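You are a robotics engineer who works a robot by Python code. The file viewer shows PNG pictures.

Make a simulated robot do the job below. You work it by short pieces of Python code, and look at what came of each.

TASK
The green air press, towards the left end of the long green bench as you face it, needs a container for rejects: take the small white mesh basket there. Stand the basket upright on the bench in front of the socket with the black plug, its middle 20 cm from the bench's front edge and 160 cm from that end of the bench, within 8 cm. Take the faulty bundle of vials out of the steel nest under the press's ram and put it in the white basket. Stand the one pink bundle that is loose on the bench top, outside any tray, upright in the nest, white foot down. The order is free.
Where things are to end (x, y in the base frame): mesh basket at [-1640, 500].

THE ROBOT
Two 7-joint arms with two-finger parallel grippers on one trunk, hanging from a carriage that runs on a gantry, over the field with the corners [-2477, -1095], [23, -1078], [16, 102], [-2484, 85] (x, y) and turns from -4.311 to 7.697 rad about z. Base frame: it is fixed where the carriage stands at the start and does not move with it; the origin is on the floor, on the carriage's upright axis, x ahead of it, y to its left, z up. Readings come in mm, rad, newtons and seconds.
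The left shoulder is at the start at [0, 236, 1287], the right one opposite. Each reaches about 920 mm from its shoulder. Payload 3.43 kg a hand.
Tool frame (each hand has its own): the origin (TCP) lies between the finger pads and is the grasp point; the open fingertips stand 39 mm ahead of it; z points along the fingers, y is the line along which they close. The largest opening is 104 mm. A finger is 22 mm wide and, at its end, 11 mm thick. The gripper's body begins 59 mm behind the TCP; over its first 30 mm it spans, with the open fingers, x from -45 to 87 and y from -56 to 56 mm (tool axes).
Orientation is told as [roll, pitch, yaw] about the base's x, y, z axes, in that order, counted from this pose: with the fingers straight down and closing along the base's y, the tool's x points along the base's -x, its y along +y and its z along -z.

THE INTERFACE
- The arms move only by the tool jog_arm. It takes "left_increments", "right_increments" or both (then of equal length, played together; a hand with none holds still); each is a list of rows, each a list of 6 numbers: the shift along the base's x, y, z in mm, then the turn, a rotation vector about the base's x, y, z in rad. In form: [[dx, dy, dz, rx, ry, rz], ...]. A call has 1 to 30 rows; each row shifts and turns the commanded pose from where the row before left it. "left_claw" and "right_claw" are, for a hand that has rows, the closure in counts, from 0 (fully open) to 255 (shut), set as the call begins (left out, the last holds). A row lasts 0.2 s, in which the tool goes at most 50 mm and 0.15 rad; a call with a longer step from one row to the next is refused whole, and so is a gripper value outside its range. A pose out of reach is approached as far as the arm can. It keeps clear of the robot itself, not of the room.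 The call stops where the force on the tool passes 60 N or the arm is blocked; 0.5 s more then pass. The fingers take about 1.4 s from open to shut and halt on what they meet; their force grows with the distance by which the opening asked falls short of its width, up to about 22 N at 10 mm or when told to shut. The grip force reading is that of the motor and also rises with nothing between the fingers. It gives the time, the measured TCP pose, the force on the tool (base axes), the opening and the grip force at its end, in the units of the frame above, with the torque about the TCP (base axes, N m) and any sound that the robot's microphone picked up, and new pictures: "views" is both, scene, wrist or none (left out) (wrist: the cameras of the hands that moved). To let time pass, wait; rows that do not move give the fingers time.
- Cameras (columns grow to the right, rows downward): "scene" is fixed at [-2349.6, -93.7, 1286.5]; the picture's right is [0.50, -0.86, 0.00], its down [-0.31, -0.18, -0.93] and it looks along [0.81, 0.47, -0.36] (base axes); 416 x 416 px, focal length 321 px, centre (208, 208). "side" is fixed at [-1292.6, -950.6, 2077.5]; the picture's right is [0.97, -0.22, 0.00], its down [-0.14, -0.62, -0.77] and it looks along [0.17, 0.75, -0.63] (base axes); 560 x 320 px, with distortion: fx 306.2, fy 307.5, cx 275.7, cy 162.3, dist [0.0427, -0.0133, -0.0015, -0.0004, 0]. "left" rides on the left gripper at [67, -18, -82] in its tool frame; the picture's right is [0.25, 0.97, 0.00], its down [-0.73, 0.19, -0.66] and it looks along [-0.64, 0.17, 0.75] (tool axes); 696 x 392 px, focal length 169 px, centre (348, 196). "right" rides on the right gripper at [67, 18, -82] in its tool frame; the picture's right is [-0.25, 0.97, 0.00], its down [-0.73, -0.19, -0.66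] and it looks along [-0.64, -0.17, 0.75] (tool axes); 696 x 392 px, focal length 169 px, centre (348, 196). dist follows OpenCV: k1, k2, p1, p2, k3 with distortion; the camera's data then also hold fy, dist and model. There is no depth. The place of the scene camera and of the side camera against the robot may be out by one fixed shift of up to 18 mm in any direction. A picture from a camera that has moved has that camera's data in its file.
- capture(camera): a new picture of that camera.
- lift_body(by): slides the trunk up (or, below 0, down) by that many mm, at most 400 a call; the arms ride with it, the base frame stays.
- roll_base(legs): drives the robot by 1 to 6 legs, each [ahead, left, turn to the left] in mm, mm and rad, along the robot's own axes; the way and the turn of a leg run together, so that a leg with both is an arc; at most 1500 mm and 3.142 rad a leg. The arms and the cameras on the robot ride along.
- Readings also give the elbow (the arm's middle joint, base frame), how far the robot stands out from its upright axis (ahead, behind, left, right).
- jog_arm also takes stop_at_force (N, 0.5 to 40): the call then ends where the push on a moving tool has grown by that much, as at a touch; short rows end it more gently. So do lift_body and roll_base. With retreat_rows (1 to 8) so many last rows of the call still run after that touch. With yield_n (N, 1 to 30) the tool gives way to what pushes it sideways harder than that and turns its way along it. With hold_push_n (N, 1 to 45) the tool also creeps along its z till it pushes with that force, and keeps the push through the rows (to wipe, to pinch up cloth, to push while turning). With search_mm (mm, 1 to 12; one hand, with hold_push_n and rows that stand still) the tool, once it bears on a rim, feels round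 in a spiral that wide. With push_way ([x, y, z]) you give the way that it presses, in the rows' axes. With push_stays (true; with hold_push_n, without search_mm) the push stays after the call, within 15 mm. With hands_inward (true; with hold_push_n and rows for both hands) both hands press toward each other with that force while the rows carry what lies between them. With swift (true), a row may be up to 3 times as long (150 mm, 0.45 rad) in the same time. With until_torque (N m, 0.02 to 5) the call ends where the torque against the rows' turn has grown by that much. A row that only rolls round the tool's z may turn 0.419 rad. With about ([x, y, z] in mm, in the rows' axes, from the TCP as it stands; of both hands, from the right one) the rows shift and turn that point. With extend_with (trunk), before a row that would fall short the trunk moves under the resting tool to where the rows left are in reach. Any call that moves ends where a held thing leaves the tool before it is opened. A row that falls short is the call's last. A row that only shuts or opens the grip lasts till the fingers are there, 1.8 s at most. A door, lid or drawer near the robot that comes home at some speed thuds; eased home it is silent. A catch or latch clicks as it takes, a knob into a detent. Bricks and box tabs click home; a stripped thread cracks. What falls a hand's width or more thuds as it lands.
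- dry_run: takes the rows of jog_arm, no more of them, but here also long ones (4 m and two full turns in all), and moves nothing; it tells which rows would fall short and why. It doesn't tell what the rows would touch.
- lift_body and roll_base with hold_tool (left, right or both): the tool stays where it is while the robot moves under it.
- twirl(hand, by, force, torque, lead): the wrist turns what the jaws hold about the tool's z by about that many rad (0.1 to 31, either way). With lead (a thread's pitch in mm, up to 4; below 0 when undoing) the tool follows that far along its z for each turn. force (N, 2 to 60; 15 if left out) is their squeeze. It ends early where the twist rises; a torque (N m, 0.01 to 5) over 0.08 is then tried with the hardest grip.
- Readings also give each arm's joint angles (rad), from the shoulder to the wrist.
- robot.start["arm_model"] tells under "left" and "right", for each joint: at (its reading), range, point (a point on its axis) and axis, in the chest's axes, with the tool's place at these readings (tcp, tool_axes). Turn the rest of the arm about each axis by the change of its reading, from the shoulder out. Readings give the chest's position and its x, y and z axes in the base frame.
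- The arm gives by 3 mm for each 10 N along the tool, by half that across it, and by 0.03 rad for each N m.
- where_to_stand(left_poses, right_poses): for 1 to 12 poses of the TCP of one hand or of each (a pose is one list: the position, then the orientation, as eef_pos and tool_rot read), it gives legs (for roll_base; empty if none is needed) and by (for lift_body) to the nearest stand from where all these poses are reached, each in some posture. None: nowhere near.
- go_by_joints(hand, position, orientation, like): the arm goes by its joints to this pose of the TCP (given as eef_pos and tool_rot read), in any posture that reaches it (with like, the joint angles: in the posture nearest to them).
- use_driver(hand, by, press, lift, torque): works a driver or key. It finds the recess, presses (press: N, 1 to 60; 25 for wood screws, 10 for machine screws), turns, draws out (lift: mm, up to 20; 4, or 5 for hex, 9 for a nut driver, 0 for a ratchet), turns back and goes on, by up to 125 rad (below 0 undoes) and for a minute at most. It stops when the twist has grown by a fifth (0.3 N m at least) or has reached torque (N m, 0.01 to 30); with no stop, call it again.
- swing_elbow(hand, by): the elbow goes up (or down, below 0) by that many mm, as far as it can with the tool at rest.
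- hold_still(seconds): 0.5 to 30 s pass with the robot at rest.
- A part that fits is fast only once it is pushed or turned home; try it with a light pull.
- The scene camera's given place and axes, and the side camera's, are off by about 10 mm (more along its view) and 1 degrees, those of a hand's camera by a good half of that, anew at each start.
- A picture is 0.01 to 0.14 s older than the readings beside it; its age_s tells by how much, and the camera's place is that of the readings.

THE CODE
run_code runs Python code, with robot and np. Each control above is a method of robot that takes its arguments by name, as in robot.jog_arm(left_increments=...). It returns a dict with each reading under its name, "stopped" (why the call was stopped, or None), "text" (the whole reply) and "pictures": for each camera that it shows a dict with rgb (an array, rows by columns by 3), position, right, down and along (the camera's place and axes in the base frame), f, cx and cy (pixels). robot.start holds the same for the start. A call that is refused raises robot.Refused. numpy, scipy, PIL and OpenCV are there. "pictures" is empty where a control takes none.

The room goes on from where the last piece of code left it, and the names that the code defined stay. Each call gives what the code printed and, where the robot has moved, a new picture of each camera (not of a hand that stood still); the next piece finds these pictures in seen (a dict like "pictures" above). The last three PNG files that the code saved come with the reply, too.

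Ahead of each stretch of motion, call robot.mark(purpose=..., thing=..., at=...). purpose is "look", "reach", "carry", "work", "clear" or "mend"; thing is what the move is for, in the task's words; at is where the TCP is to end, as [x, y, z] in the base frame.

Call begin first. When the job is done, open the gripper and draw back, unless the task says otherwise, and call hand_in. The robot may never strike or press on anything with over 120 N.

Request:
begin()

```text
The code runs in /workdir/runs/start0.
clock: 0.0
left_eef_pos: [367.6, 470.5, 1000.7]
left_tool_rot: [0.0, 0.001, 0.0]
left_wrist_force: [-0.2, -0.4, 0.2]
left_moment: [0.01, -0.03, -0.01]
left_opening: 104.0
left_grip_force: 0.0
left_joint angles: [0.569, -0.419, 1.339, 1.14, 1.847, 2.861, 1.278]
left_elbow: [73.1, 282.8, 1071.4]
right_eef_pos: [398.0, 62.4, 1025.4]
right_tool_rot: [0.001, 0.0, -0.001]
right_wrist_force: [0.4, 0.3, 0.0]
right_moment: [0.04, -0.02, -0.01]
right_opening: 103.8
right_grip_force: 0.1
right_joint angles: [-0.642, -0.099, 1.26, 0.901, 1.847, 2.861, 2.489]
right_elbow: [118.1, -150.1, 1095.2]
trunk travel left (down, up): [-300.0, 340.0]
robot x, y, heading: [2.4, -0.9, 0.002]
stands out: [460.0, 145.0, 537.0, 335.0]
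chest position: [-0.0, -1.1, 1286.4]
chest axes: [[1.0, 0.0, 0.0], [0.0, 1.0, 0.0], [0.0, 0.0, 1.0]]
at 0 s; pictures: scene, right, left, side
```

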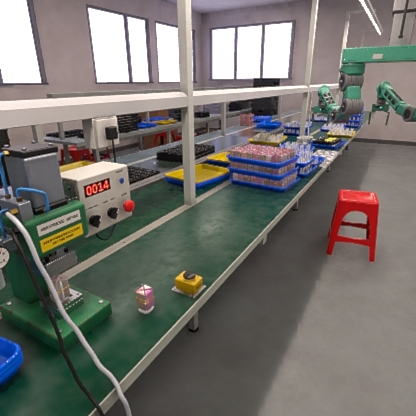

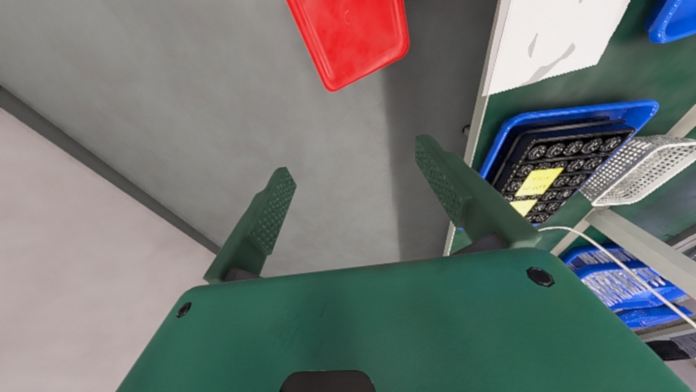

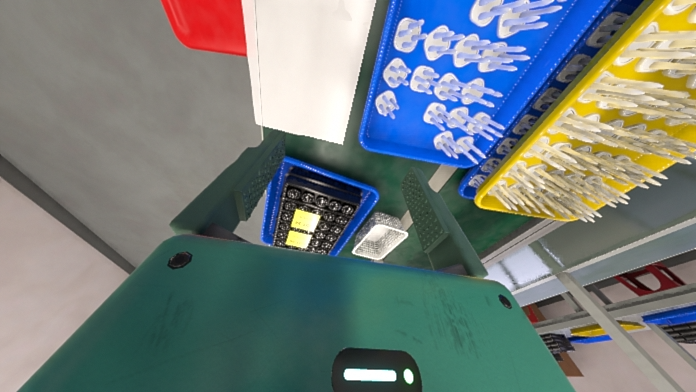

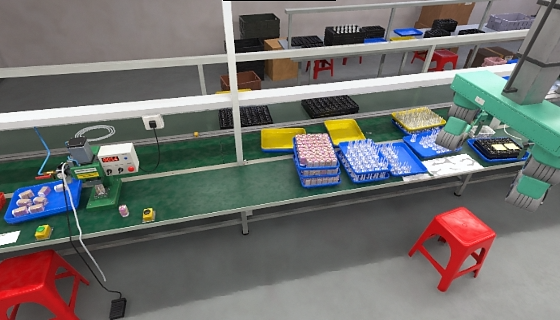

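```python
import numpy as np, cv2, json
from PIL import Image
S=robot.start
print(S.keys())
print(S['text'])
for k,p in S['pictures'].items():
    print(k,{a:(b if a!='rgb' else b.shape) for a,b in p.items()})
print(json.dumps(S['arm_model'],default=lambda o:np.array(o).tolist()))
def save(p,name,box=None,s=3):
    im=p['rgb'] if isinstance(p,dict) else p
    if box: im=im[box[1]:box[3],box[0]:box[2]]
    im=cv2.resize(im,None,fx=s,fy=s,interpolation=cv2.INTER_CUBIC)
    Image.fromarray(im).save(name)
save(S['pictures']['scene'],'a.png',s=3)
save(S['pictures']['side'],'b.png',s=3)
save(S['pictures']['right'],'c.png',s=2)
```

```text
dict_keys(['stopped', 'text', 'clock', 'left_eef_pos', 'left_tool_rot', 'left_wrist_force', 'left_moment', 'left_opening', 'left_grip_force', 'left_joint angles', 'left_elbow', 'right_eef_pos', 'right_tool_rot', 'right_wrist_force', 'right_moment', 'right_opening', 'right_grip_force', 'right_joint angles', 'right_elbow', 'trunk travel left (down, up)', 'robot x, y, heading', 'stands out', 'chest position', 'chest axes', 'pictures', 'arm_model'])
clock: 0.0
left_eef_pos: [367.6, 470.5, 1000.7]
left_tool_rot: [0.0, 0.001, 0.0]
left_wrist_force: [-0.2, -0.4, 0.2]
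left_moment: [0.01, -0.03, -0.01]
left_opening: 104.0
left_grip_force: 0.0
left_joint angles: [0.569, -0.419, 1.339, 1.14, 1.847, 2.861, 1.278]
left_elbow: [73.1, 282.8, 1071.4]
right_eef_pos: [398.0, 62.4, 1025.4]
right_tool_rot: [0.001, 0.0, -0.001]
right_wrist_force: [0.4, 0.3, 0.0]
right_moment: [0.04, -0.02, -0.01]
right_opening: 103.8
right_grip_force: 0.1
right_joint angles: [-0.642, -0.099, 1.26, 0.901, 1.847, 2.861, 2.489]
right_elbow: [118.1, -150.1, 1095.2]
trunk travel left (down, up): [-300.0, 340.0]
robot x, y, heading: [2.4, -0.9, 0.002]
stands out: [460.0, 145.0, 537.0, 335.0]
chest position: [-0.0, -1.1, 1286.4]
chest axes: [[1.0, 0.0, 0.0], [0.0, 1.0, 0.0], [0.0, 0.0, 1.0]]
scene {'position': array([-2349.6,   -93.7,  1286.5]), 'right': array([ 0.504 , -0.8637,  0.    ]), 'down': array([-0.3099, -0.1808, -0.9334]), 'along': array([ 0.8062,  0.4704, -0.3588]), 'f': 321.4, 'cx': 208.0, 'cy': 208.0, 'age_s': 0.112, 'rgb': (416, 416, 3)}
right {'position': array([ 330.3,   78.5, 1108.8]), 'right': array([ 0.2528,  0.9676, -0.0018]), 'down': array([ 0.7292, -0.1892,  0.6576]), 'along': array([ 0.6358, -0.1676, -0.7533]), 'f': 168.6, 'cx': 348.0, 'cy': 196.0, 'age_s': 0.1, 'rgb': (392, 696, 3)}
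left {'position': array([ 298.2,  452.7, 1083. ]), 'right': array([-2.524e-01,  9.676e-01, -4.000e-04]), 'down': array([0.7294, 0.1906, 0.657 ]), 'along': array([ 0.6358,  0.1656, -0.7539]), 'f': 168.6, 'cx': 348.0, 'cy': 196.0, 'age_s': 0.113, 'rgb': (392, 696, 3)}
side {'position': array([-1292.6,  -950.6,  2077.5]), 'right': array([ 0.975, -0.222,  0.   ]), 'down': array([-0.1409, -0.6188, -0.7728]), 'along': array([ 0.1716,  0.7535, -0.6346]), 'f': 306.2, 'cx': 275.7, 'cy': 162.3, 'fy': 307.5, 'dist': array([ 0.0427, -0.0133, -0.0015, -0.0004,  0.    ]), 'model': 'radial', 'age_s': 0.126, 'rgb': (320, 560, 3)}
{"left": {"at": [0.56968, -0.41836, 1.33902, 1.13953, 1.84691, 2.8599, 1.27723], "range": [[-1.8675, 1.8675], [-1.15192, 2.16421], [-0.45379, 1.65806], [0.03491, 2.56563], [-2.86234, 2.86234], [-2.86234, 2.86234], [-3.00197, 3.00197]], "point": [[0.0, 235.9, 102.8], [0.0, 235.9, 0.0], [-55.3, 200.5, -147.7], [72.2, 282.1, -215.7], [176.6, 349.0, -192.2], [367.0, 470.9, -71.8], [367.0, 470.9, -141.8]], "axis": [[0.0, 0.0, 1.0], [0.5393, -0.8421, 0.0], [0.5393, -0.8421, 0.0], [0.5393, -0.8421, 0.0], [-0.7433, -0.476, -0.4701], [-0.8289, -0.2505, 0.5002], [0.0001, 0.0, 1.0]], "slides": [false, false, false, false, false, false, false], "tcp": [366.9, 470.9, -286.3], "tool_axes": [[-1.0, 0.0001, 0.0001], [0.0001, 1.0, 0.0], [-0.0001, 0.0, -1.0]]}, "right": {"at": [-0.64176, -0.09948, 1.25995, 0.89989, 1.84708, 2.8599, 2.48901], "range": [[-1.8675, 1.8675], [-1.15192, 2.16421], [-0.45379, 1.65806], [0.03491, 2.56563], [-2.86234, 2.86234], [-2.86234, 2.86234], [-3.00197, 3.00197]], "point": [[0.0, -235.9, 102.8], [0.0, -235.9, 0.0], [-12.9, -245.5, -160.9], [117.9, -147.8, -191.0], [217.2, -73.6, -167.4], [398.3, 61.7, -46.9], [398.3, 61.8, -116.9]], "axis": [[0.0, 0.0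, -1.0], [0.5987, -0.801, 0.0], [0.5987, -0.801, 0.0], [0.5987, -0.801, 0.0], [0.7069, 0.5283, 0.4703], [0.526, 0.688, -0.4999], [0.0001, 0.0003, -1.0]], "slides": [false, false, false, false, false, false, false], "tcp": [398.3, 61.8, -261.4], "tool_axes": [[-1.0, 0.0001, -0.0001], [0.0002, 1.0, 0.0002], [0.0001, 0.0003, -1.0]]}}
at 0 s; pictures: a.png, b.png, c.png
```

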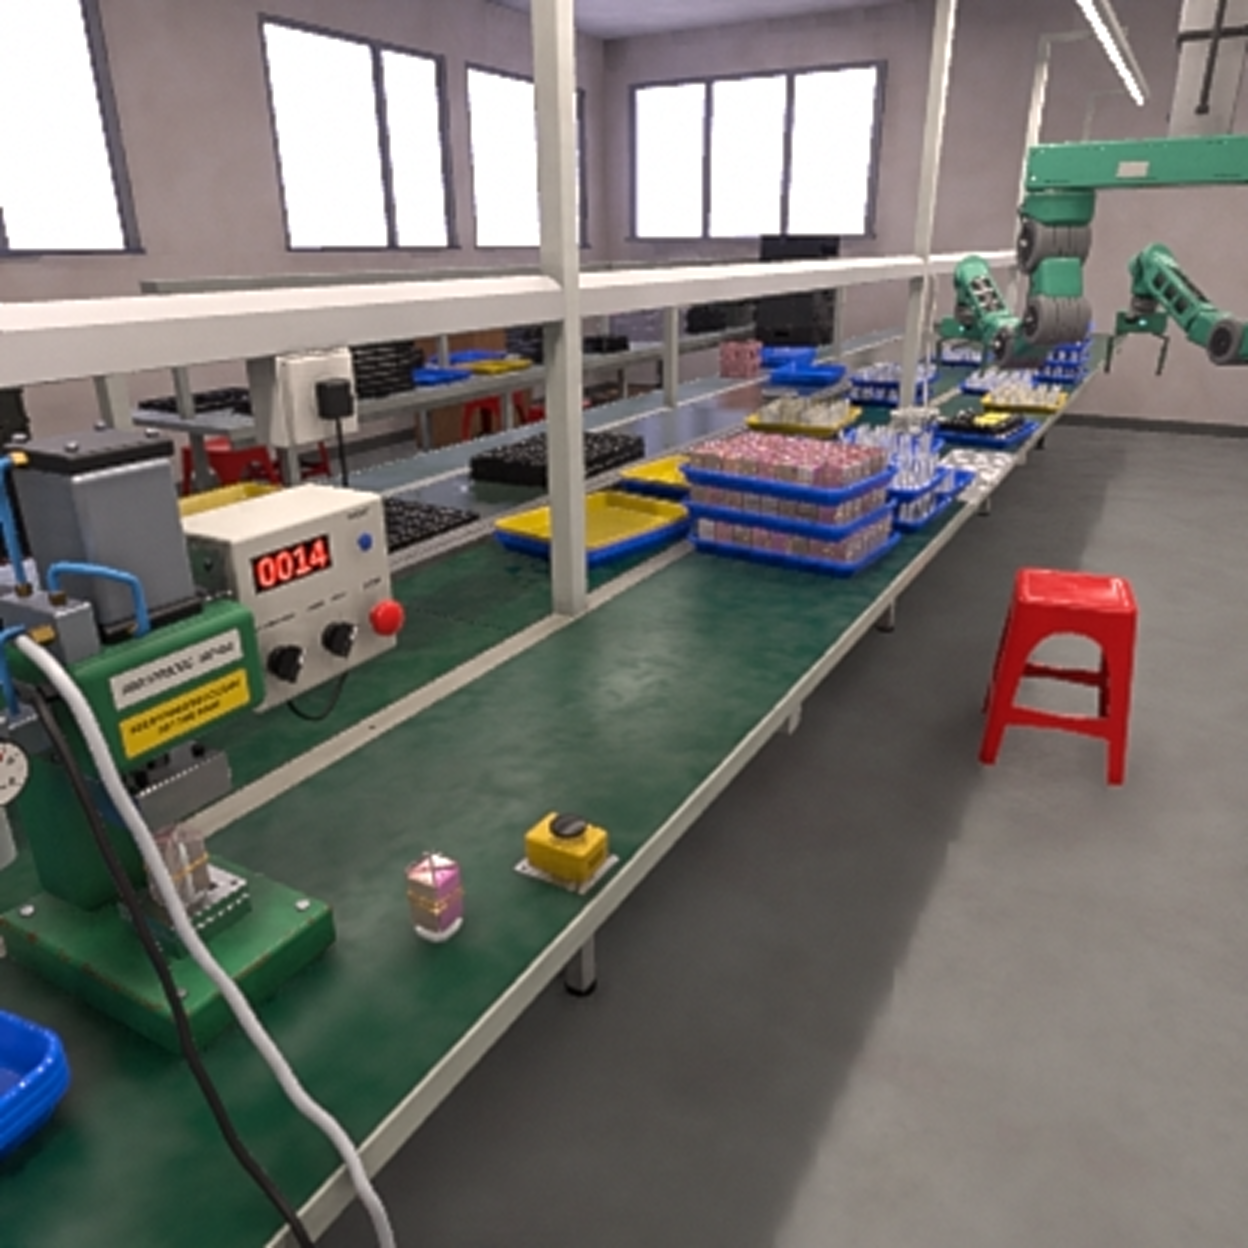

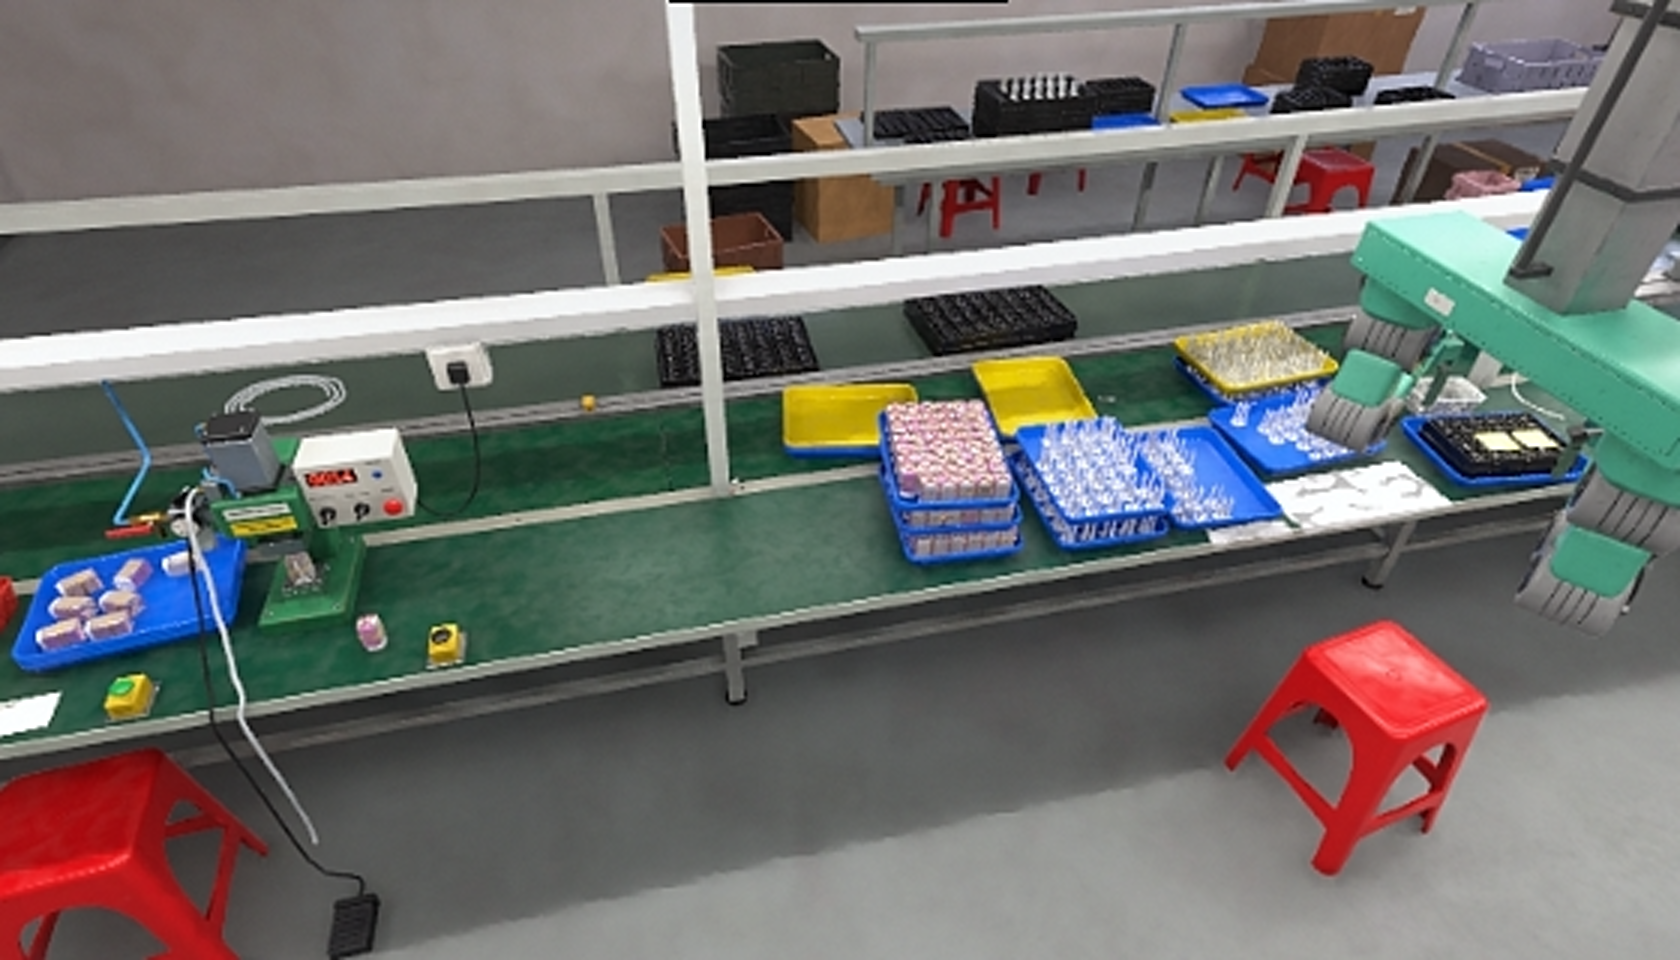

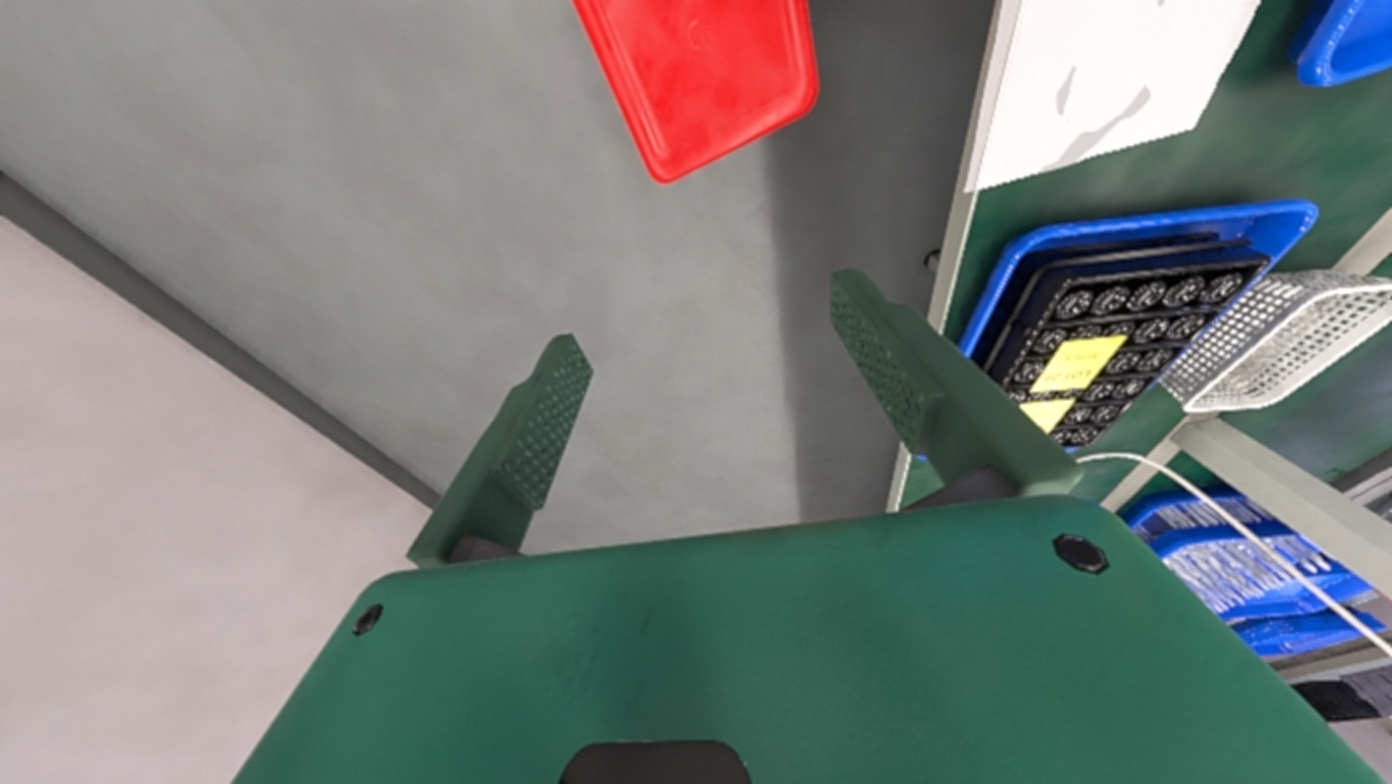

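```python
from scipy.spatial.transform import Rotation as Rot
def cap(cam,n=6):
    ps=[robot.capture(camera=cam)['pictures'][cam] for _ in range(n)]
    p=dict(ps[-1]); p['rgb']=np.clip(np.mean([q['rgb'].astype(float) for q in ps],0)+.5,0,255).astype(np.uint8)
    return p
def KD(p):
    K=np.array([[p['f'],0,p['cx']],[0,p.get('fy',p['f']),p['cy']],[0,0,1.]])
    return K,np.array(p.get('dist',np.zeros(5)),float)
def RC(p): return np.array([p['right'],p['down'],p['along']],float)
def ray(p,uv):
    K,D=KD(p)
    x=cv2.undistortPoints(np.array([[uv]],float),K,D)[0,0]
    d=RC(p).T@np.array([x[0],x[1],1]); return np.array(p['position'],float),d/np.linalg.norm(d)
def onz(p,uv,z):
    o,d=ray(p,uv); return o+d*(z-o[2])/d[2]
def onax(p,uv,ax,v):
    o,d=ray(p,uv); return o+d*(v-o[ax])/d[ax]
def proj(p,X):
    K,D=KD(p); X=np.atleast_2d(np.array(X,float))
    c=(X-p['position'])@RC(p).T
    return cv2.projectPoints(c,np.zeros(3),np.zeros(3),K,D)[0][:,0]
def tri(*obs):
    A=np.zeros((3,3));b=np.zeros(3);rs=[ray(p,uv) for p,uv in obs]
    for o,d in rs:
        M=np.eye(3)-np.outer(d,d);A+=M;b+=M@o
    X=np.linalg.solve(A,b)
    return X.round(1),[round(float(np.linalg.norm(np.cross(X-o,d))),1) for o,d in rs]
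def zoom(p,name,box,s=8,step=10,pts=None,lines=None,gain=1):
    # coordinates: pixel centres at +0.5
    x0,y0,x1,y1=box
    im=p['rgb'][y0:y1,x0:x1]
    if gain!=1: im=(255*(im/255.)**(1/gain)).astype(np.uint8)
    im=cv2.resize(im,None,fx=s,fy=s,interpolation=cv2.INTER_CUBIC).copy()
    for x in range((x0//step+1)*step,x1,step):
        cv2.line(im,((x-x0)*s,0),((x-x0)*s,8),(255,255,0),1); cv2.putText(im,str(x),((x-x0)*s-12,20),0,.4,(255,255,0),1)
    for y in range((y0//step+1)*step,y1,step):
        cv2.line(im,(0,(y-y0)*s),(8,(y-y0)*s),(255,255,0),1); cv2.putText(im,str(y),(10,(y-y0)*s+4),0,.4,(255,255,0),1)
    f=lambda q:(int(round((q[0]-x0)*s)),int(round((q[1]-y0)*s)))
    if pts is not None:
        for q in proj(p,pts): cv2.circle(im,f(q),3,(255,0,0),-1)
    if lines is not None:
        for L in lines:
            q=proj(p,L)
            for a,b in zip(q[:-1],q[1:]): cv2.line(im,f(a),f(b),(255,0,0),1)
    Image.fromarray(im).save(name)
np.set_printoptions(precision=3,suppress=True,linewidth=150)
P0={c:cap(c) for c in ['scene','side','left','right']}
zoom(P0['left'],'a.png',(320,150,480,280),8)
zoom(P0['right'],'b.png',(530,90,696,260),7)
zoom(P0['side'],'c.png',(430,90,560,180),10)
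```

```text
at 0 s; pictures: a.png, b.png, c.png
```

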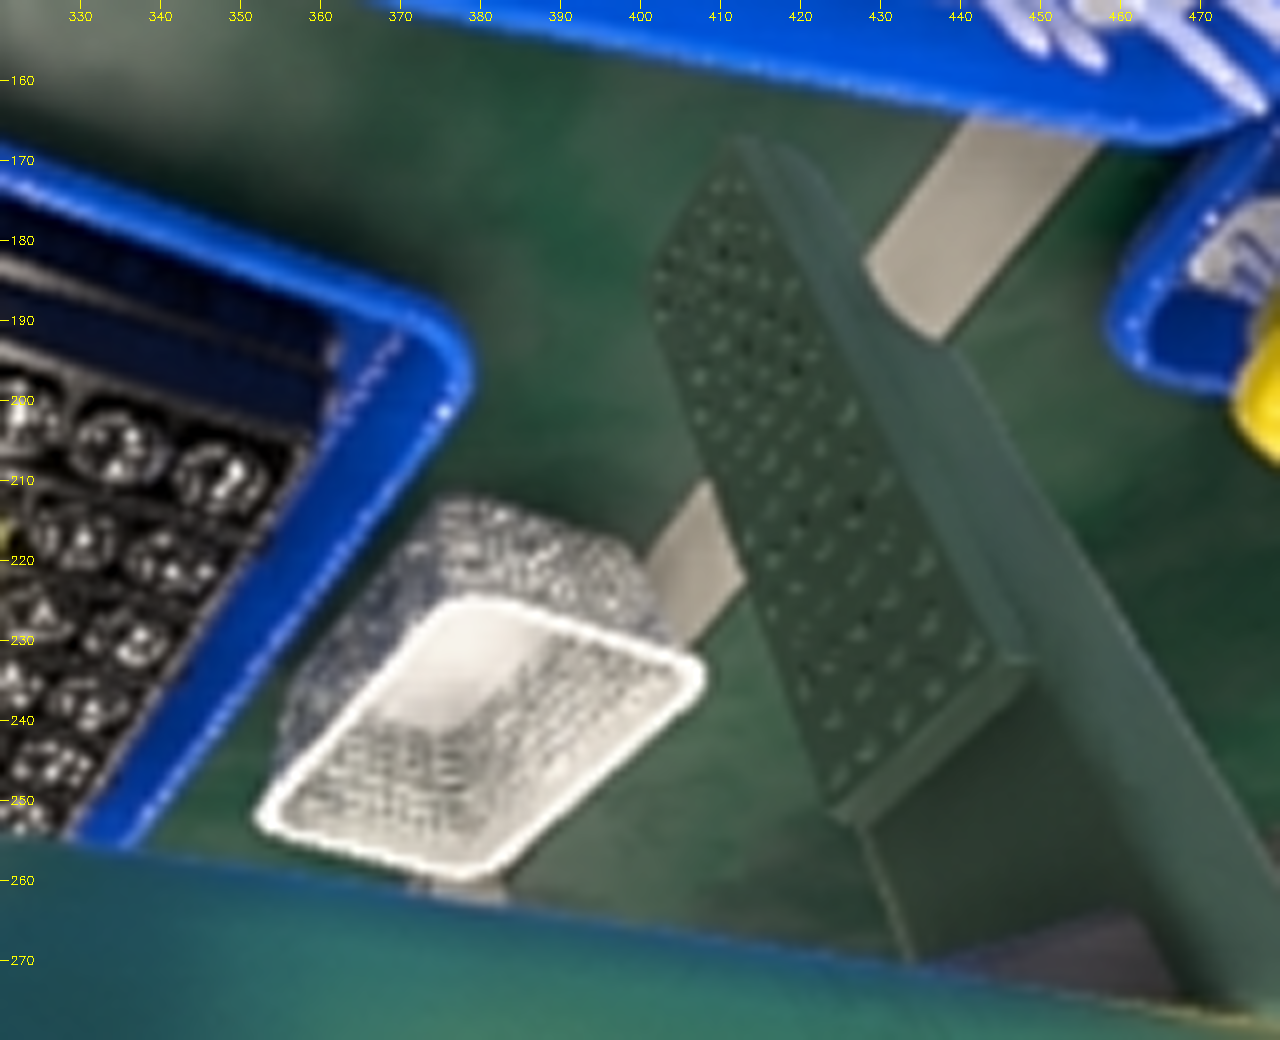

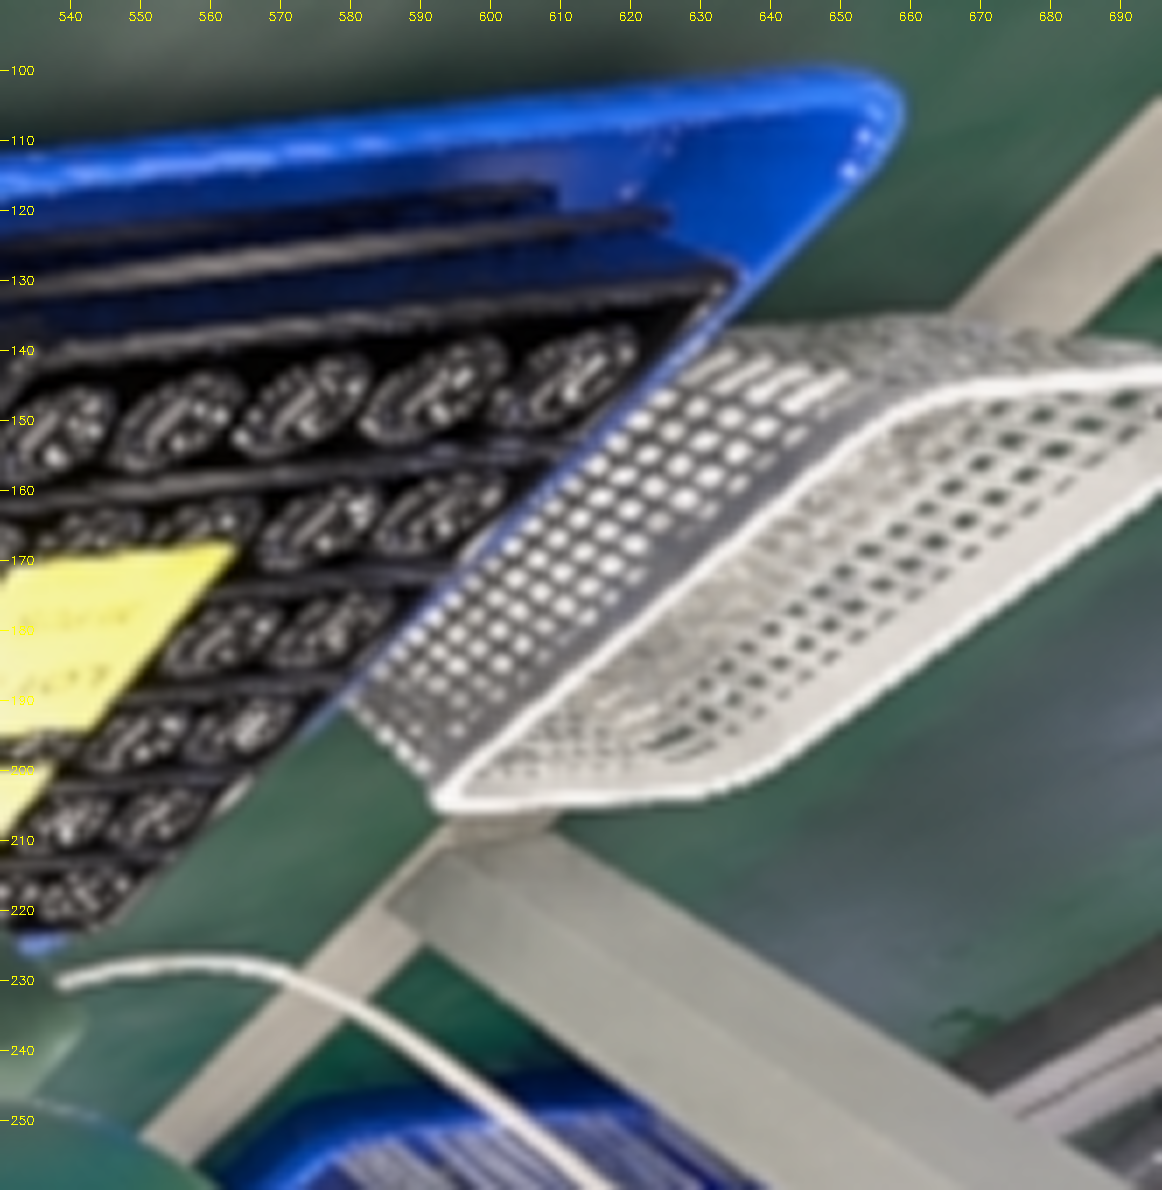

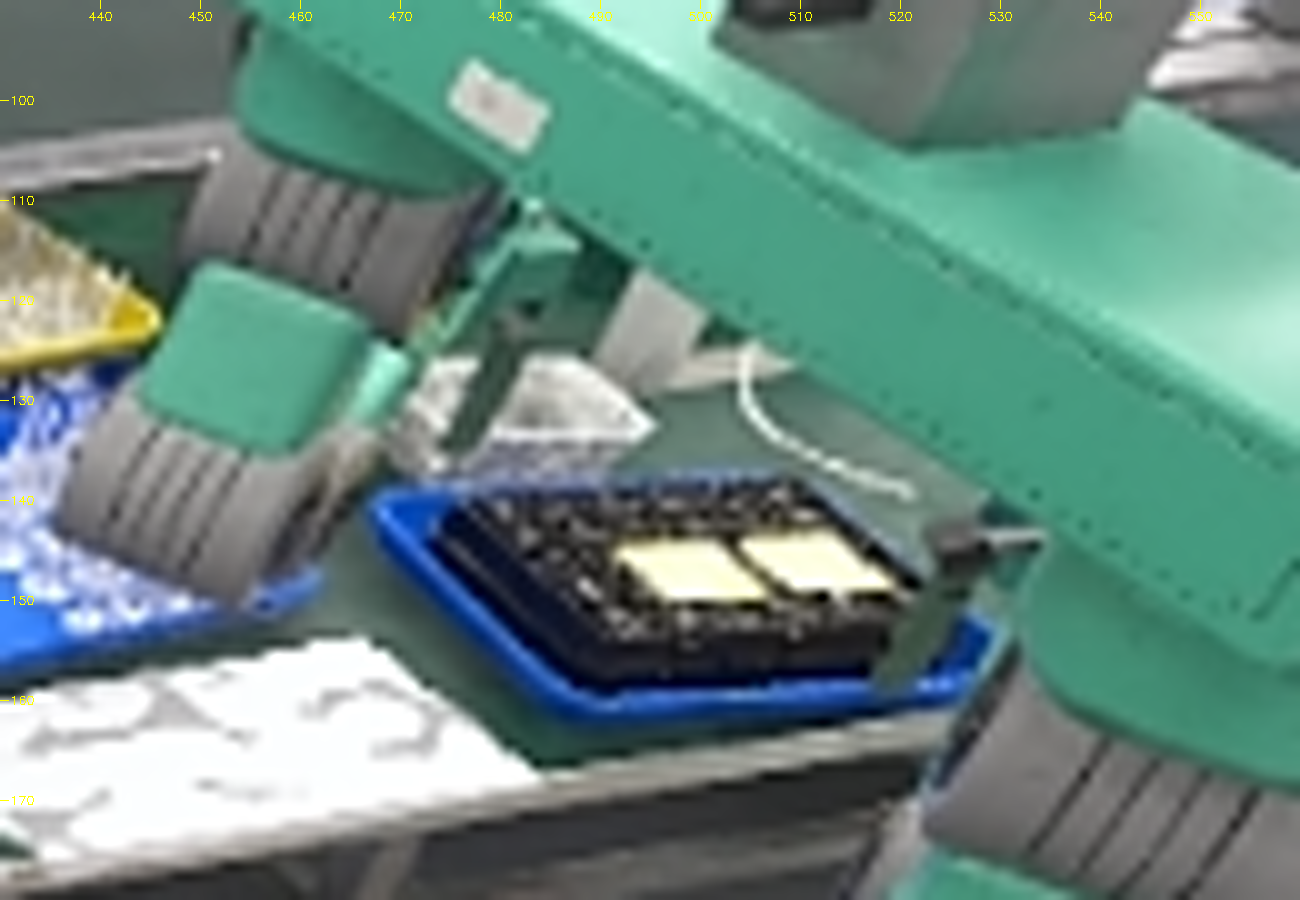

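```python
L,R_,SD,SC=P0['left'],P0['right'],P0['side'],P0['scene']
print('paper corner',tri((L,(343,144)),(R_,(597,64)),(SD,(466,153.5))))
print('paper corner LR',tri((L,(343,144)),(R_,(597,64))))
print('rim +x -y',tri((L,(352,252.5)),(R_,(591.5,205)),(SD,(495.5,132.7))))
print('rim +x -y',tri((L,(352,252.5)),(R_,(591.5,205))))
print('rim +x +y',tri((L,(379.5,260)),(R_,(635,203.5))))
print('rim -x -y',tri((L,(377,223.5)),(R_,(659,146))))
for z in (820,830,840):
    print(z,[onz(L,uv,z).round() for uv in [(351.5,253),(379.5,260),(410,233.5),(377,223.5)]])
print('bottom',[onz(L,uv,750).round() for uv in [(375,211),(399,217.5),(355,238)]])
print('post',[onz(R_,uv,750).round() for uv in [(584,219),(595,207)]])
zoom(SC,'a.png',(0,130,230,360),5)
zoom(SD,'b.png',(30,100,190,250),8)
zoom(SC,'c.png',(30,235,170,335),9,gain=1.3)
```

```text
paper corner (array([457.7, 488.1, 711.6]), [5.8, 21.1, 19.7])
paper corner LR (array([451.4, 480.9, 743.8]), [4.5, 4.5])
rim +x -y (array([757.2, 584.5, 790.8]), [10.4, 18.8, 29.2])
rim +x -y (array([761.3, 586.1, 805.1]), [4.1, 4.1])
rim +x +y (array([782.9, 686.6, 804.8]), [3.8, 3.8])
rim -x -y (array([610.6, 611.4, 803.2]), [3.1, 3.1])
820 [array([732., 576., 820.]), array([749., 671., 820.]), array([603., 697., 820.]), array([587., 600., 820.])]
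830 [array([716., 572., 830.]), array([732., 663., 830.]), array([592., 687., 830.]), array([576., 595., 830.])]
840 [array([699., 567., 840.]), array([715., 654., 840.]), array([580., 678., 840.]), array([565., 589., 840.])]
bottom [array([614., 614., 750.]), array([622., 692., 750.]), array([753., 596., 750.])]
post [array([917., 704., 750.]), array([861., 701., 750.])]
at 0 s; pictures: a.png, b.png, c.png
```

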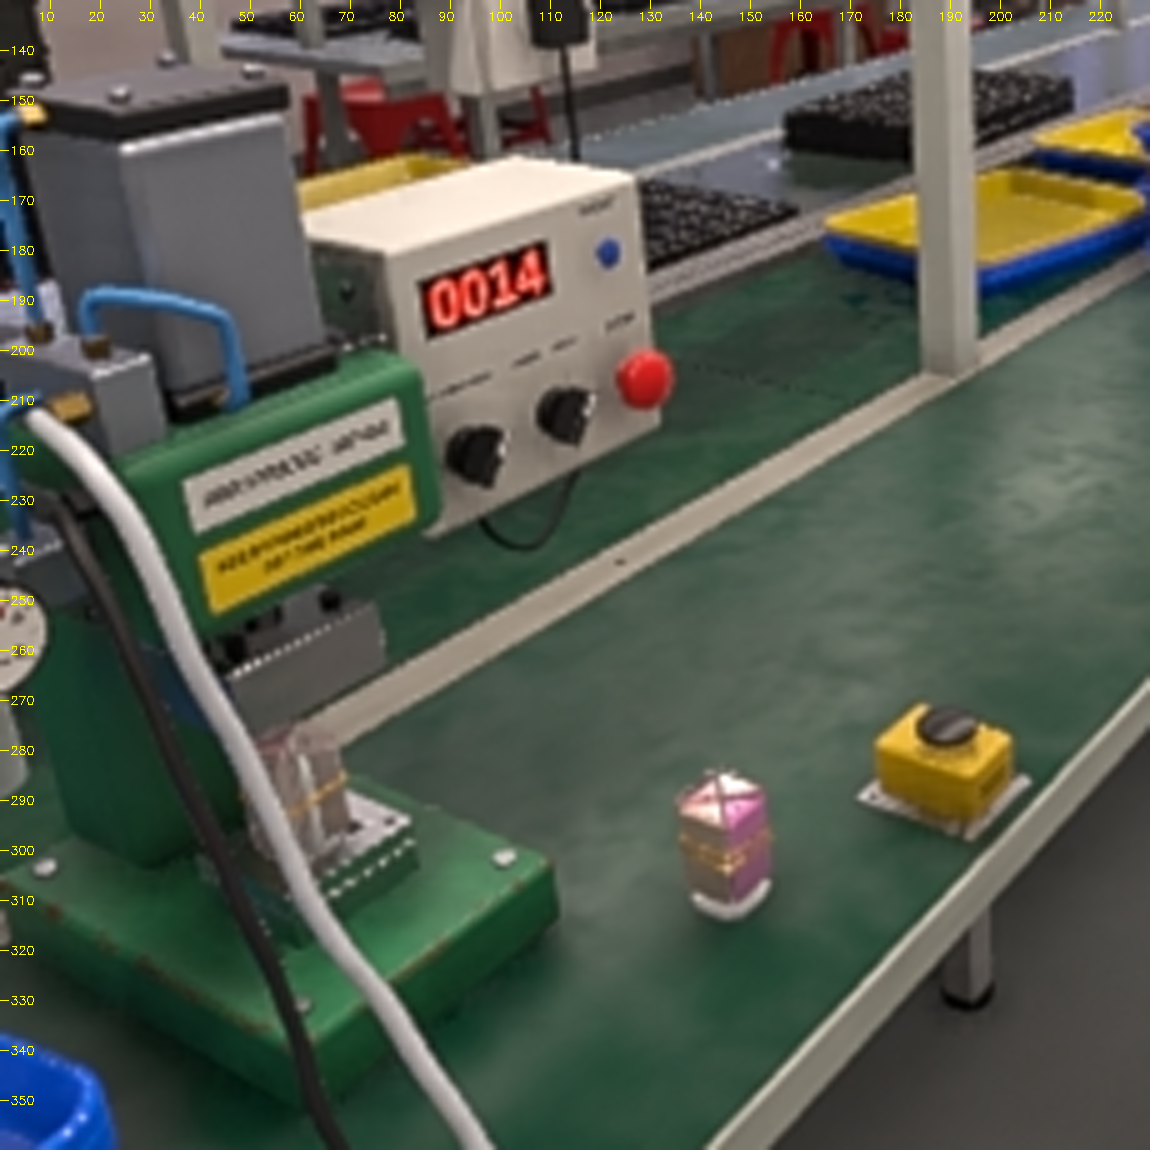

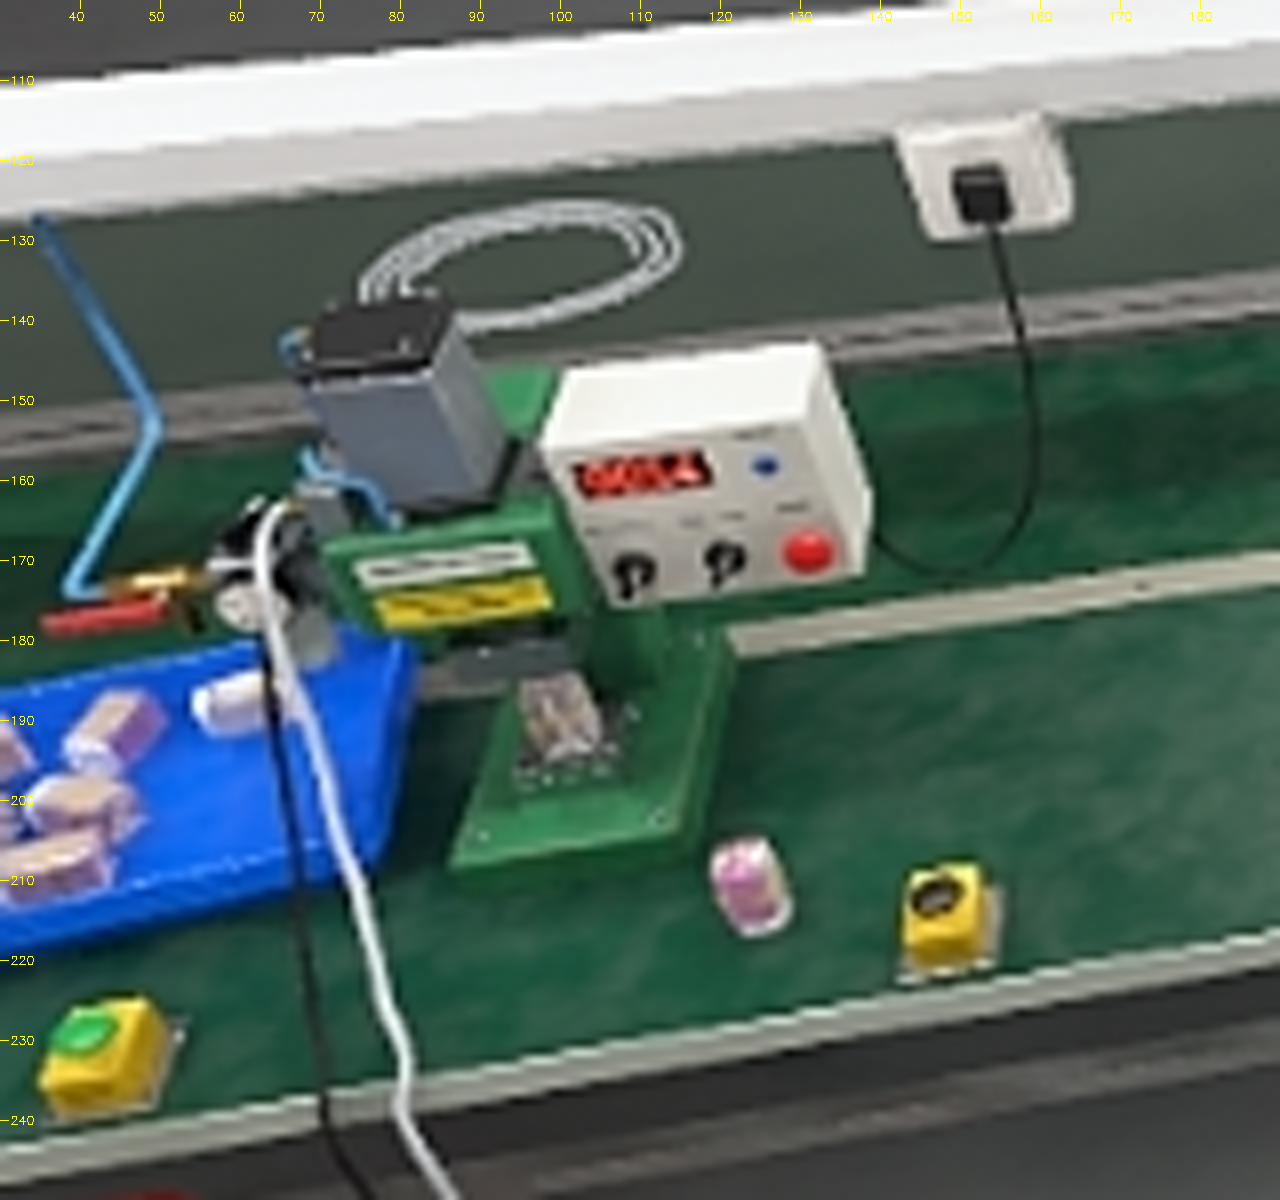

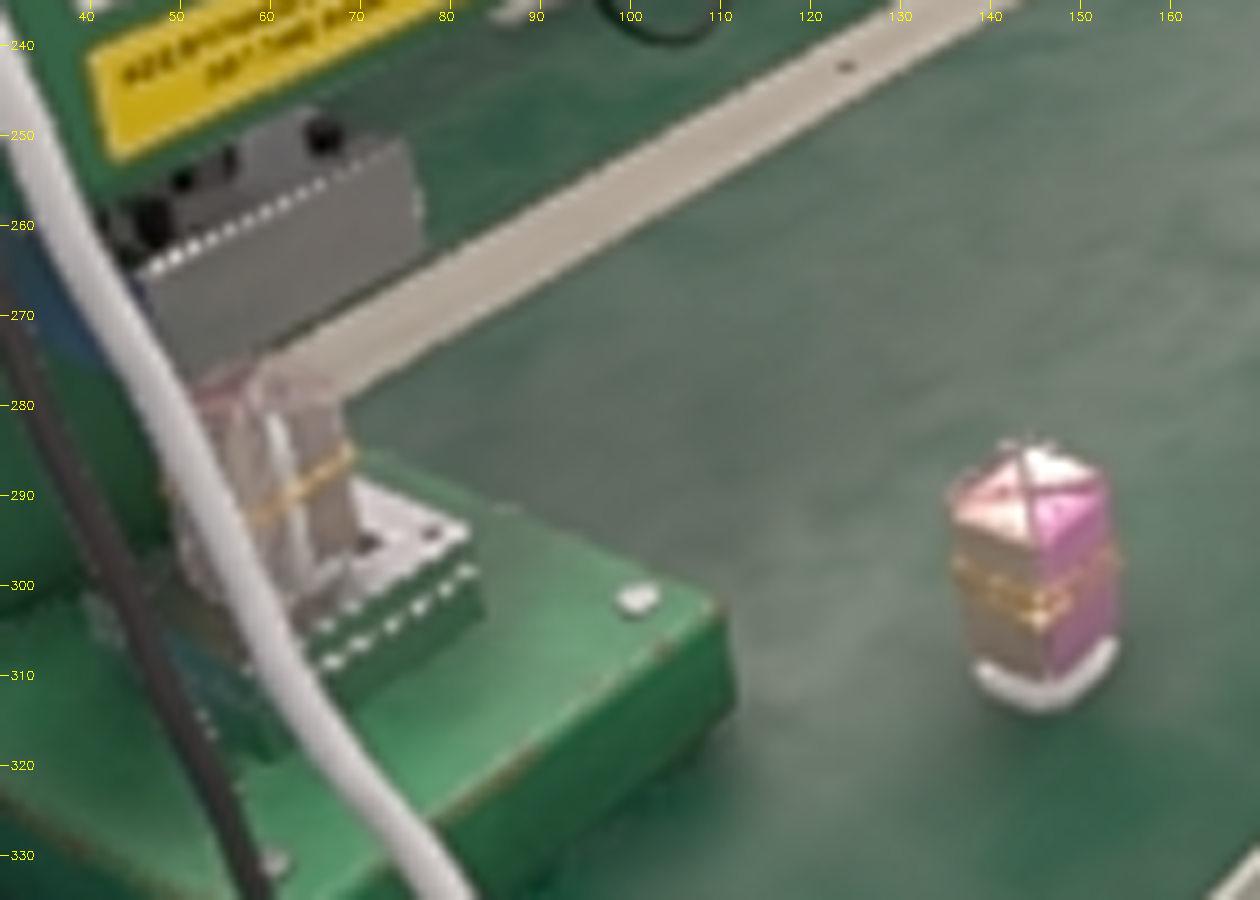

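```python
pairs={'stop':((129,205.5),(131,169)),'blue':((121.5,180.5),(125.6,158)),'knob2':((112.5,213),(120.5,170.5)),'knob1':((95,221),(109,172)),
'boltFR':((100.7,301.5),(112.3,202.3)),'boltFL':((60.5,331),(90.3,204.3)),'baseFRtop':((110.5,302),(114.5,204)),
'rail dot':((124,242.3),(172.6,173.2)),'pinktop':((144.3,289),(122.5,208)),'blackbtn':((189.5,274.5),(147,212)),
'faultytop':((59,278),(99,186)),'yelBL':((43,253),(78.3,178.8)),'yelTR':((81.5,222.3),(97.5,172)),'boxTR':((127,165),(130.3,151)),'postbase':((191,205),(240,165.5)),'plug':((112,133),(152.5,124))}
for k,(a,b) in pairs.items(): print(k,tri((SC,a),(SD,b)))
for z in (740,750):
  print('front edge',[onz(SC,uv,z).round() for uv in [(142,360),(230,265)]],[onz(SD,uv,z).round() for uv in [(30,243),(190,216)]],[onz(R_,uv,z).round() for uv in [(488,97),(450,255)]])
print('beam',[onax(SC,uv,1,700).round() for uv in [(0,110),(0,128),(186,96),(186,107),(306,88),(306,93)]])
print('beam',[onax(SD,uv,1,700).round() for uv in [(30,121),(30,128),(190,105),(190,112)]])
```

```text
stop (array([-1778. ,   472.3,   987.8]), [7.1, 7.1])
blue (array([-1786.6,   482. ,  1056.6]), [6.1, 6.1])
knob2 (array([-1832.4,   475.7,   984.9]), [7.4, 7.4])
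knob1 (array([-1889. ,   474.1,   985.5]), [6.6, 6.6])
boltFR (array([-1926.9,   444.9,   793.7]), [8.9, 8.9])
boltFL (array([-2038.9,   446.5,   796. ]), [4.1, 4.1])
baseFRtop (array([-1913.1,   428.5,   791.2]), [7.2, 7.2])
rail dot (array([-1615.1,   674.5,   754.8]), [9.5, 9.5])
pinktop (array([-1856.2,   367.8,   812.9]), [9.7, 9.7])
blackbtn (array([-1728.4,   320.5,   798.9]), [9.2, 9.2])
faultytop (array([-1981.8,   506.2,   872.5]), [7.0, 7.0])
yelBL (array([-2035.2,   456.8,   978.4]), [4.3, 4.3])
yelTR (array([-1935.9,   460.9,  1004.1]), [5.2, 5.2])
boxTR (array([-1754.6,   490.9,  1089.7]), [4.8, 4.8])
postbase (array([-1176. ,   671.6,   749.6]), [16.2, 16.2])
plug (array([-1642.8,   649.8,  1144.7]), [6.2, 6.2])
front edge [array([-1970.,   290.,   740.]), array([-1531.,   302.,   740.])] [array([-2302.,   282.,   740.]), array([-1509.,   280.,   740.])] [array([465., 320., 740.]), array([1065.,  326.,  740.])]
front edge [array([-1977.,   283.,   750.]), array([-1546.,   294.,   750.])] [array([-2295.,   273.,   750.]), array([-1508.,   271.,   750.])] [array([462., 313., 750.]), array([1045.,  319.,  750.])]
beam [array([-1929.,   700.,  1232.]), array([-1938.,   700.,  1193.]), array([-1171.,   700.,  1242.]), array([-1173.,   700.,  1198.]), array([ 760.,  700., 1257.]), array([ 778.,  700., 1214.])]
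beam [array([-2233.,   700.,  1204.]), array([-2252.,   700.,  1163.]), array([-1423.,   700.,  1205.]), array([-1431.,   700.,  1160.])]
at 0 s; pictures: none, as the robot has not moved
```

```python
AM=S['arm_model']
R0=np.diag([-1.,1,-1])
def Rt(rpy): return Rot.from_euler('xyz',rpy).as_matrix()@R0
def rpy(Rm): return Rot.from_matrix(Rm@R0.T).as_euler('xyz')
def fk(hand,q,cp,ca):
    m=AM[hand]; Rm=np.eye(3); t=np.zeros(3); pts=[]
    for i in range(7):
        p=np.array(m['point'][i]); a=np.array(m['axis'][i]); a=a/np.linalg.norm(a)
        pts.append(Rm@p+t)
        Ri=Rot.from_rotvec(a*(q[i]-m['at'][i])).as_matrix()
        t=Rm@(p-Ri@p)+t; Rm=Rm@Ri
    pts.append(Rm@np.array(m['tcp'])+t)
    C=np.array(ca).T
    return np.array(pts)@C.T+cp, C@Rm@np.array(m['tool_axes']).T
def toolR(az,pitch,roll=0):
    # az: heading of the fingers; pitch: below level (deg); camera side (tool x) up/forward when roll=0
    a,p=np.radians([az,pitch])
    z=np.array([np.cos(a)*np.cos(p),np.sin(a)*np.cos(p),-np.sin(p)])
    x=np.array([np.cos(a)*np.sin(p),np.sin(a)*np.sin(p),np.cos(p)])
    M=np.c_[x,np.cross(z,x),z]
    return M@Rot.from_euler('z',roll,degrees=True).as_matrix()
print(fk('left',S['left_joint angles'],S['chest position'],S['chest axes']))
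Rb=toolR(-9,80,180); print(rpy(Rb))
r=robot.where_to_stand(left_poses=[[612,660,815,*rpy(Rb)],[605,660,890,*rpy(Rb)]]);print(r['text'])
print('wrist top',onax(SC,(323,85.5),0,367))
zoom(SC,'a.png',(280,30,416,150),9)
# hoses
for a in [(7,213),(22,228),(40,268),(62,308),(80,330),(98,360),(113,378),(125,400)]:
    o,d=ray(SC,a); print(a,[ (tuple((o+d*t).round()),tuple(proj(SD,o+d*t)[0].round())) for t in (600,650,700)])
```

```text
(array([[   0.   ,  234.8  , 1389.2  ],
       [   0.   ,  234.8  , 1286.4  ],
       [ -55.404,  199.387, 1138.742],
       [  72.114,  280.876, 1070.642],
       [ 176.563,  347.707, 1094.119],
       [ 367.065,  469.49 , 1214.476],
       [ 367.076,  469.414, 1144.476],
       [ 366.999,  469.258,  999.976]]), array([[-1.   , -0.   ,  0.   ],
       [-0.   ,  1.   , -0.001],
       [-0.   , -0.001, -1.   ]]))
[-0.    -0.175 -0.157]
legs: [[15.7, 98.4, 0.0], [0.0, 0.0, -0.524]]
by: -200.0
wrist top [ 367.     472.59  1279.026]
(7, 213) [((np.float64(-2102.0), np.float64(419.0), np.float64(1097.0)), (np.float64(50.0), np.float64(167.0))), ((np.float64(-2082.0), np.float64(462.0), np.float64(1081.0)), (np.float64(59.0), np.float64(164.0))), ((np.float64(-2061.0), np.float64(504.0), np.float64(1065.0)), (np.float64(68.0), np.float64(160.0)))]
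(22, 228) [((np.float64(-2093.0), np.float64(404.0), np.float64(1070.0)), (np.float64(54.0), np.float64(173.0))), ((np.float64(-2071.0), np.float64(445.0), np.float64(1052.0)), (np.float64(63.0), np.float64(170.0))), ((np.float64(-2050.0), np.float64(486.0), np.float64(1034.0)), (np.float64(72.0), np.float64(167.0)))]
(40, 268) [((np.float64(-2095.0), np.float64(372.0), np.float64(1007.0)), (np.float64(58.0), np.float64(187.0))), ((np.float64(-2074.0), np.float64(411.0), np.float64(984.0)), (np.float64(67.0), np.float64(184.0))), ((np.float64(-2053.0), np.float64(450.0), np.float64(960.0)), (np.float64(75.0), np.float64(182.0)))]
(62, 308) [((np.float64(-2097.0), np.float64(330.0), np.float64(945.0)), (np.float64(60.0), np.float64(202.0))), ((np.float64(-2076.0), np.float64(366.0), np.float64(917.0)), (np.float64(69.0), np.float64(200.0))), ((np.float64(-2055.0), np.float64(401.0), np.float64(888.0)), (np.float64(78.0), np.float64(198.0)))]
(80, 330) [((np.float64(-2093.0), np.float64(298.0), np.float64(912.0)), (np.float64(62.0), np.float64(211.0))), ((np.float64(-2072.0), np.float64(331.0), np.float64(880.0)), (np.float64(71.0), np.float64(210.0))), ((np.float64(-2050.0), np.float64(364.0), np.float64(849.0)), (np.float64(80.0), np.float64(208.0)))]
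(98, 360) [((np.float64(-2097.0), np.float64(259.0), np.float64(872.0)), (np.float64(62.0), np.float64(222.0))), ((np.float64(-2076.0), np.float64(288.0), np.float64(837.0)), (np.float64(72.0), np.float64(222.0))), ((np.float64(-2055.0), np.float64(318.0), np.float64(803.0)), (np.float64(81.0), np.float64(221.0)))]
(113, 378) [((np.float64(-2096.0), np.float64(230.0), np.float64(849.0)), (np.float64(63.0), np.float64(230.0))), ((np.float64(-2075.0), np.float64(257.0), np.float64(813.0)), (np.float64(72.0), np.float64(230.0))), ((np.float64(-2054.0), np.float64(284.0), np.float64(776.0)), (np.float64(81.0), np.float64(229.0)))]
(125, 400) [((np.float64(-2103.0), np.float64(201.0), np.float64(826.0)), (np.float64(61.0), np.float64(238.0))), ((np.float64(-2082.0), np.float64(225.0), np.float64(787.0)), (np.float64(71.0), np.float64(238.0))), ((np.float64(-2062.0), np.float64(250.0), np.float64(749.0)), (np.float64(80.0), np.float64(238.0)))]
at 0 s; pictures: scene, side, a.png
```

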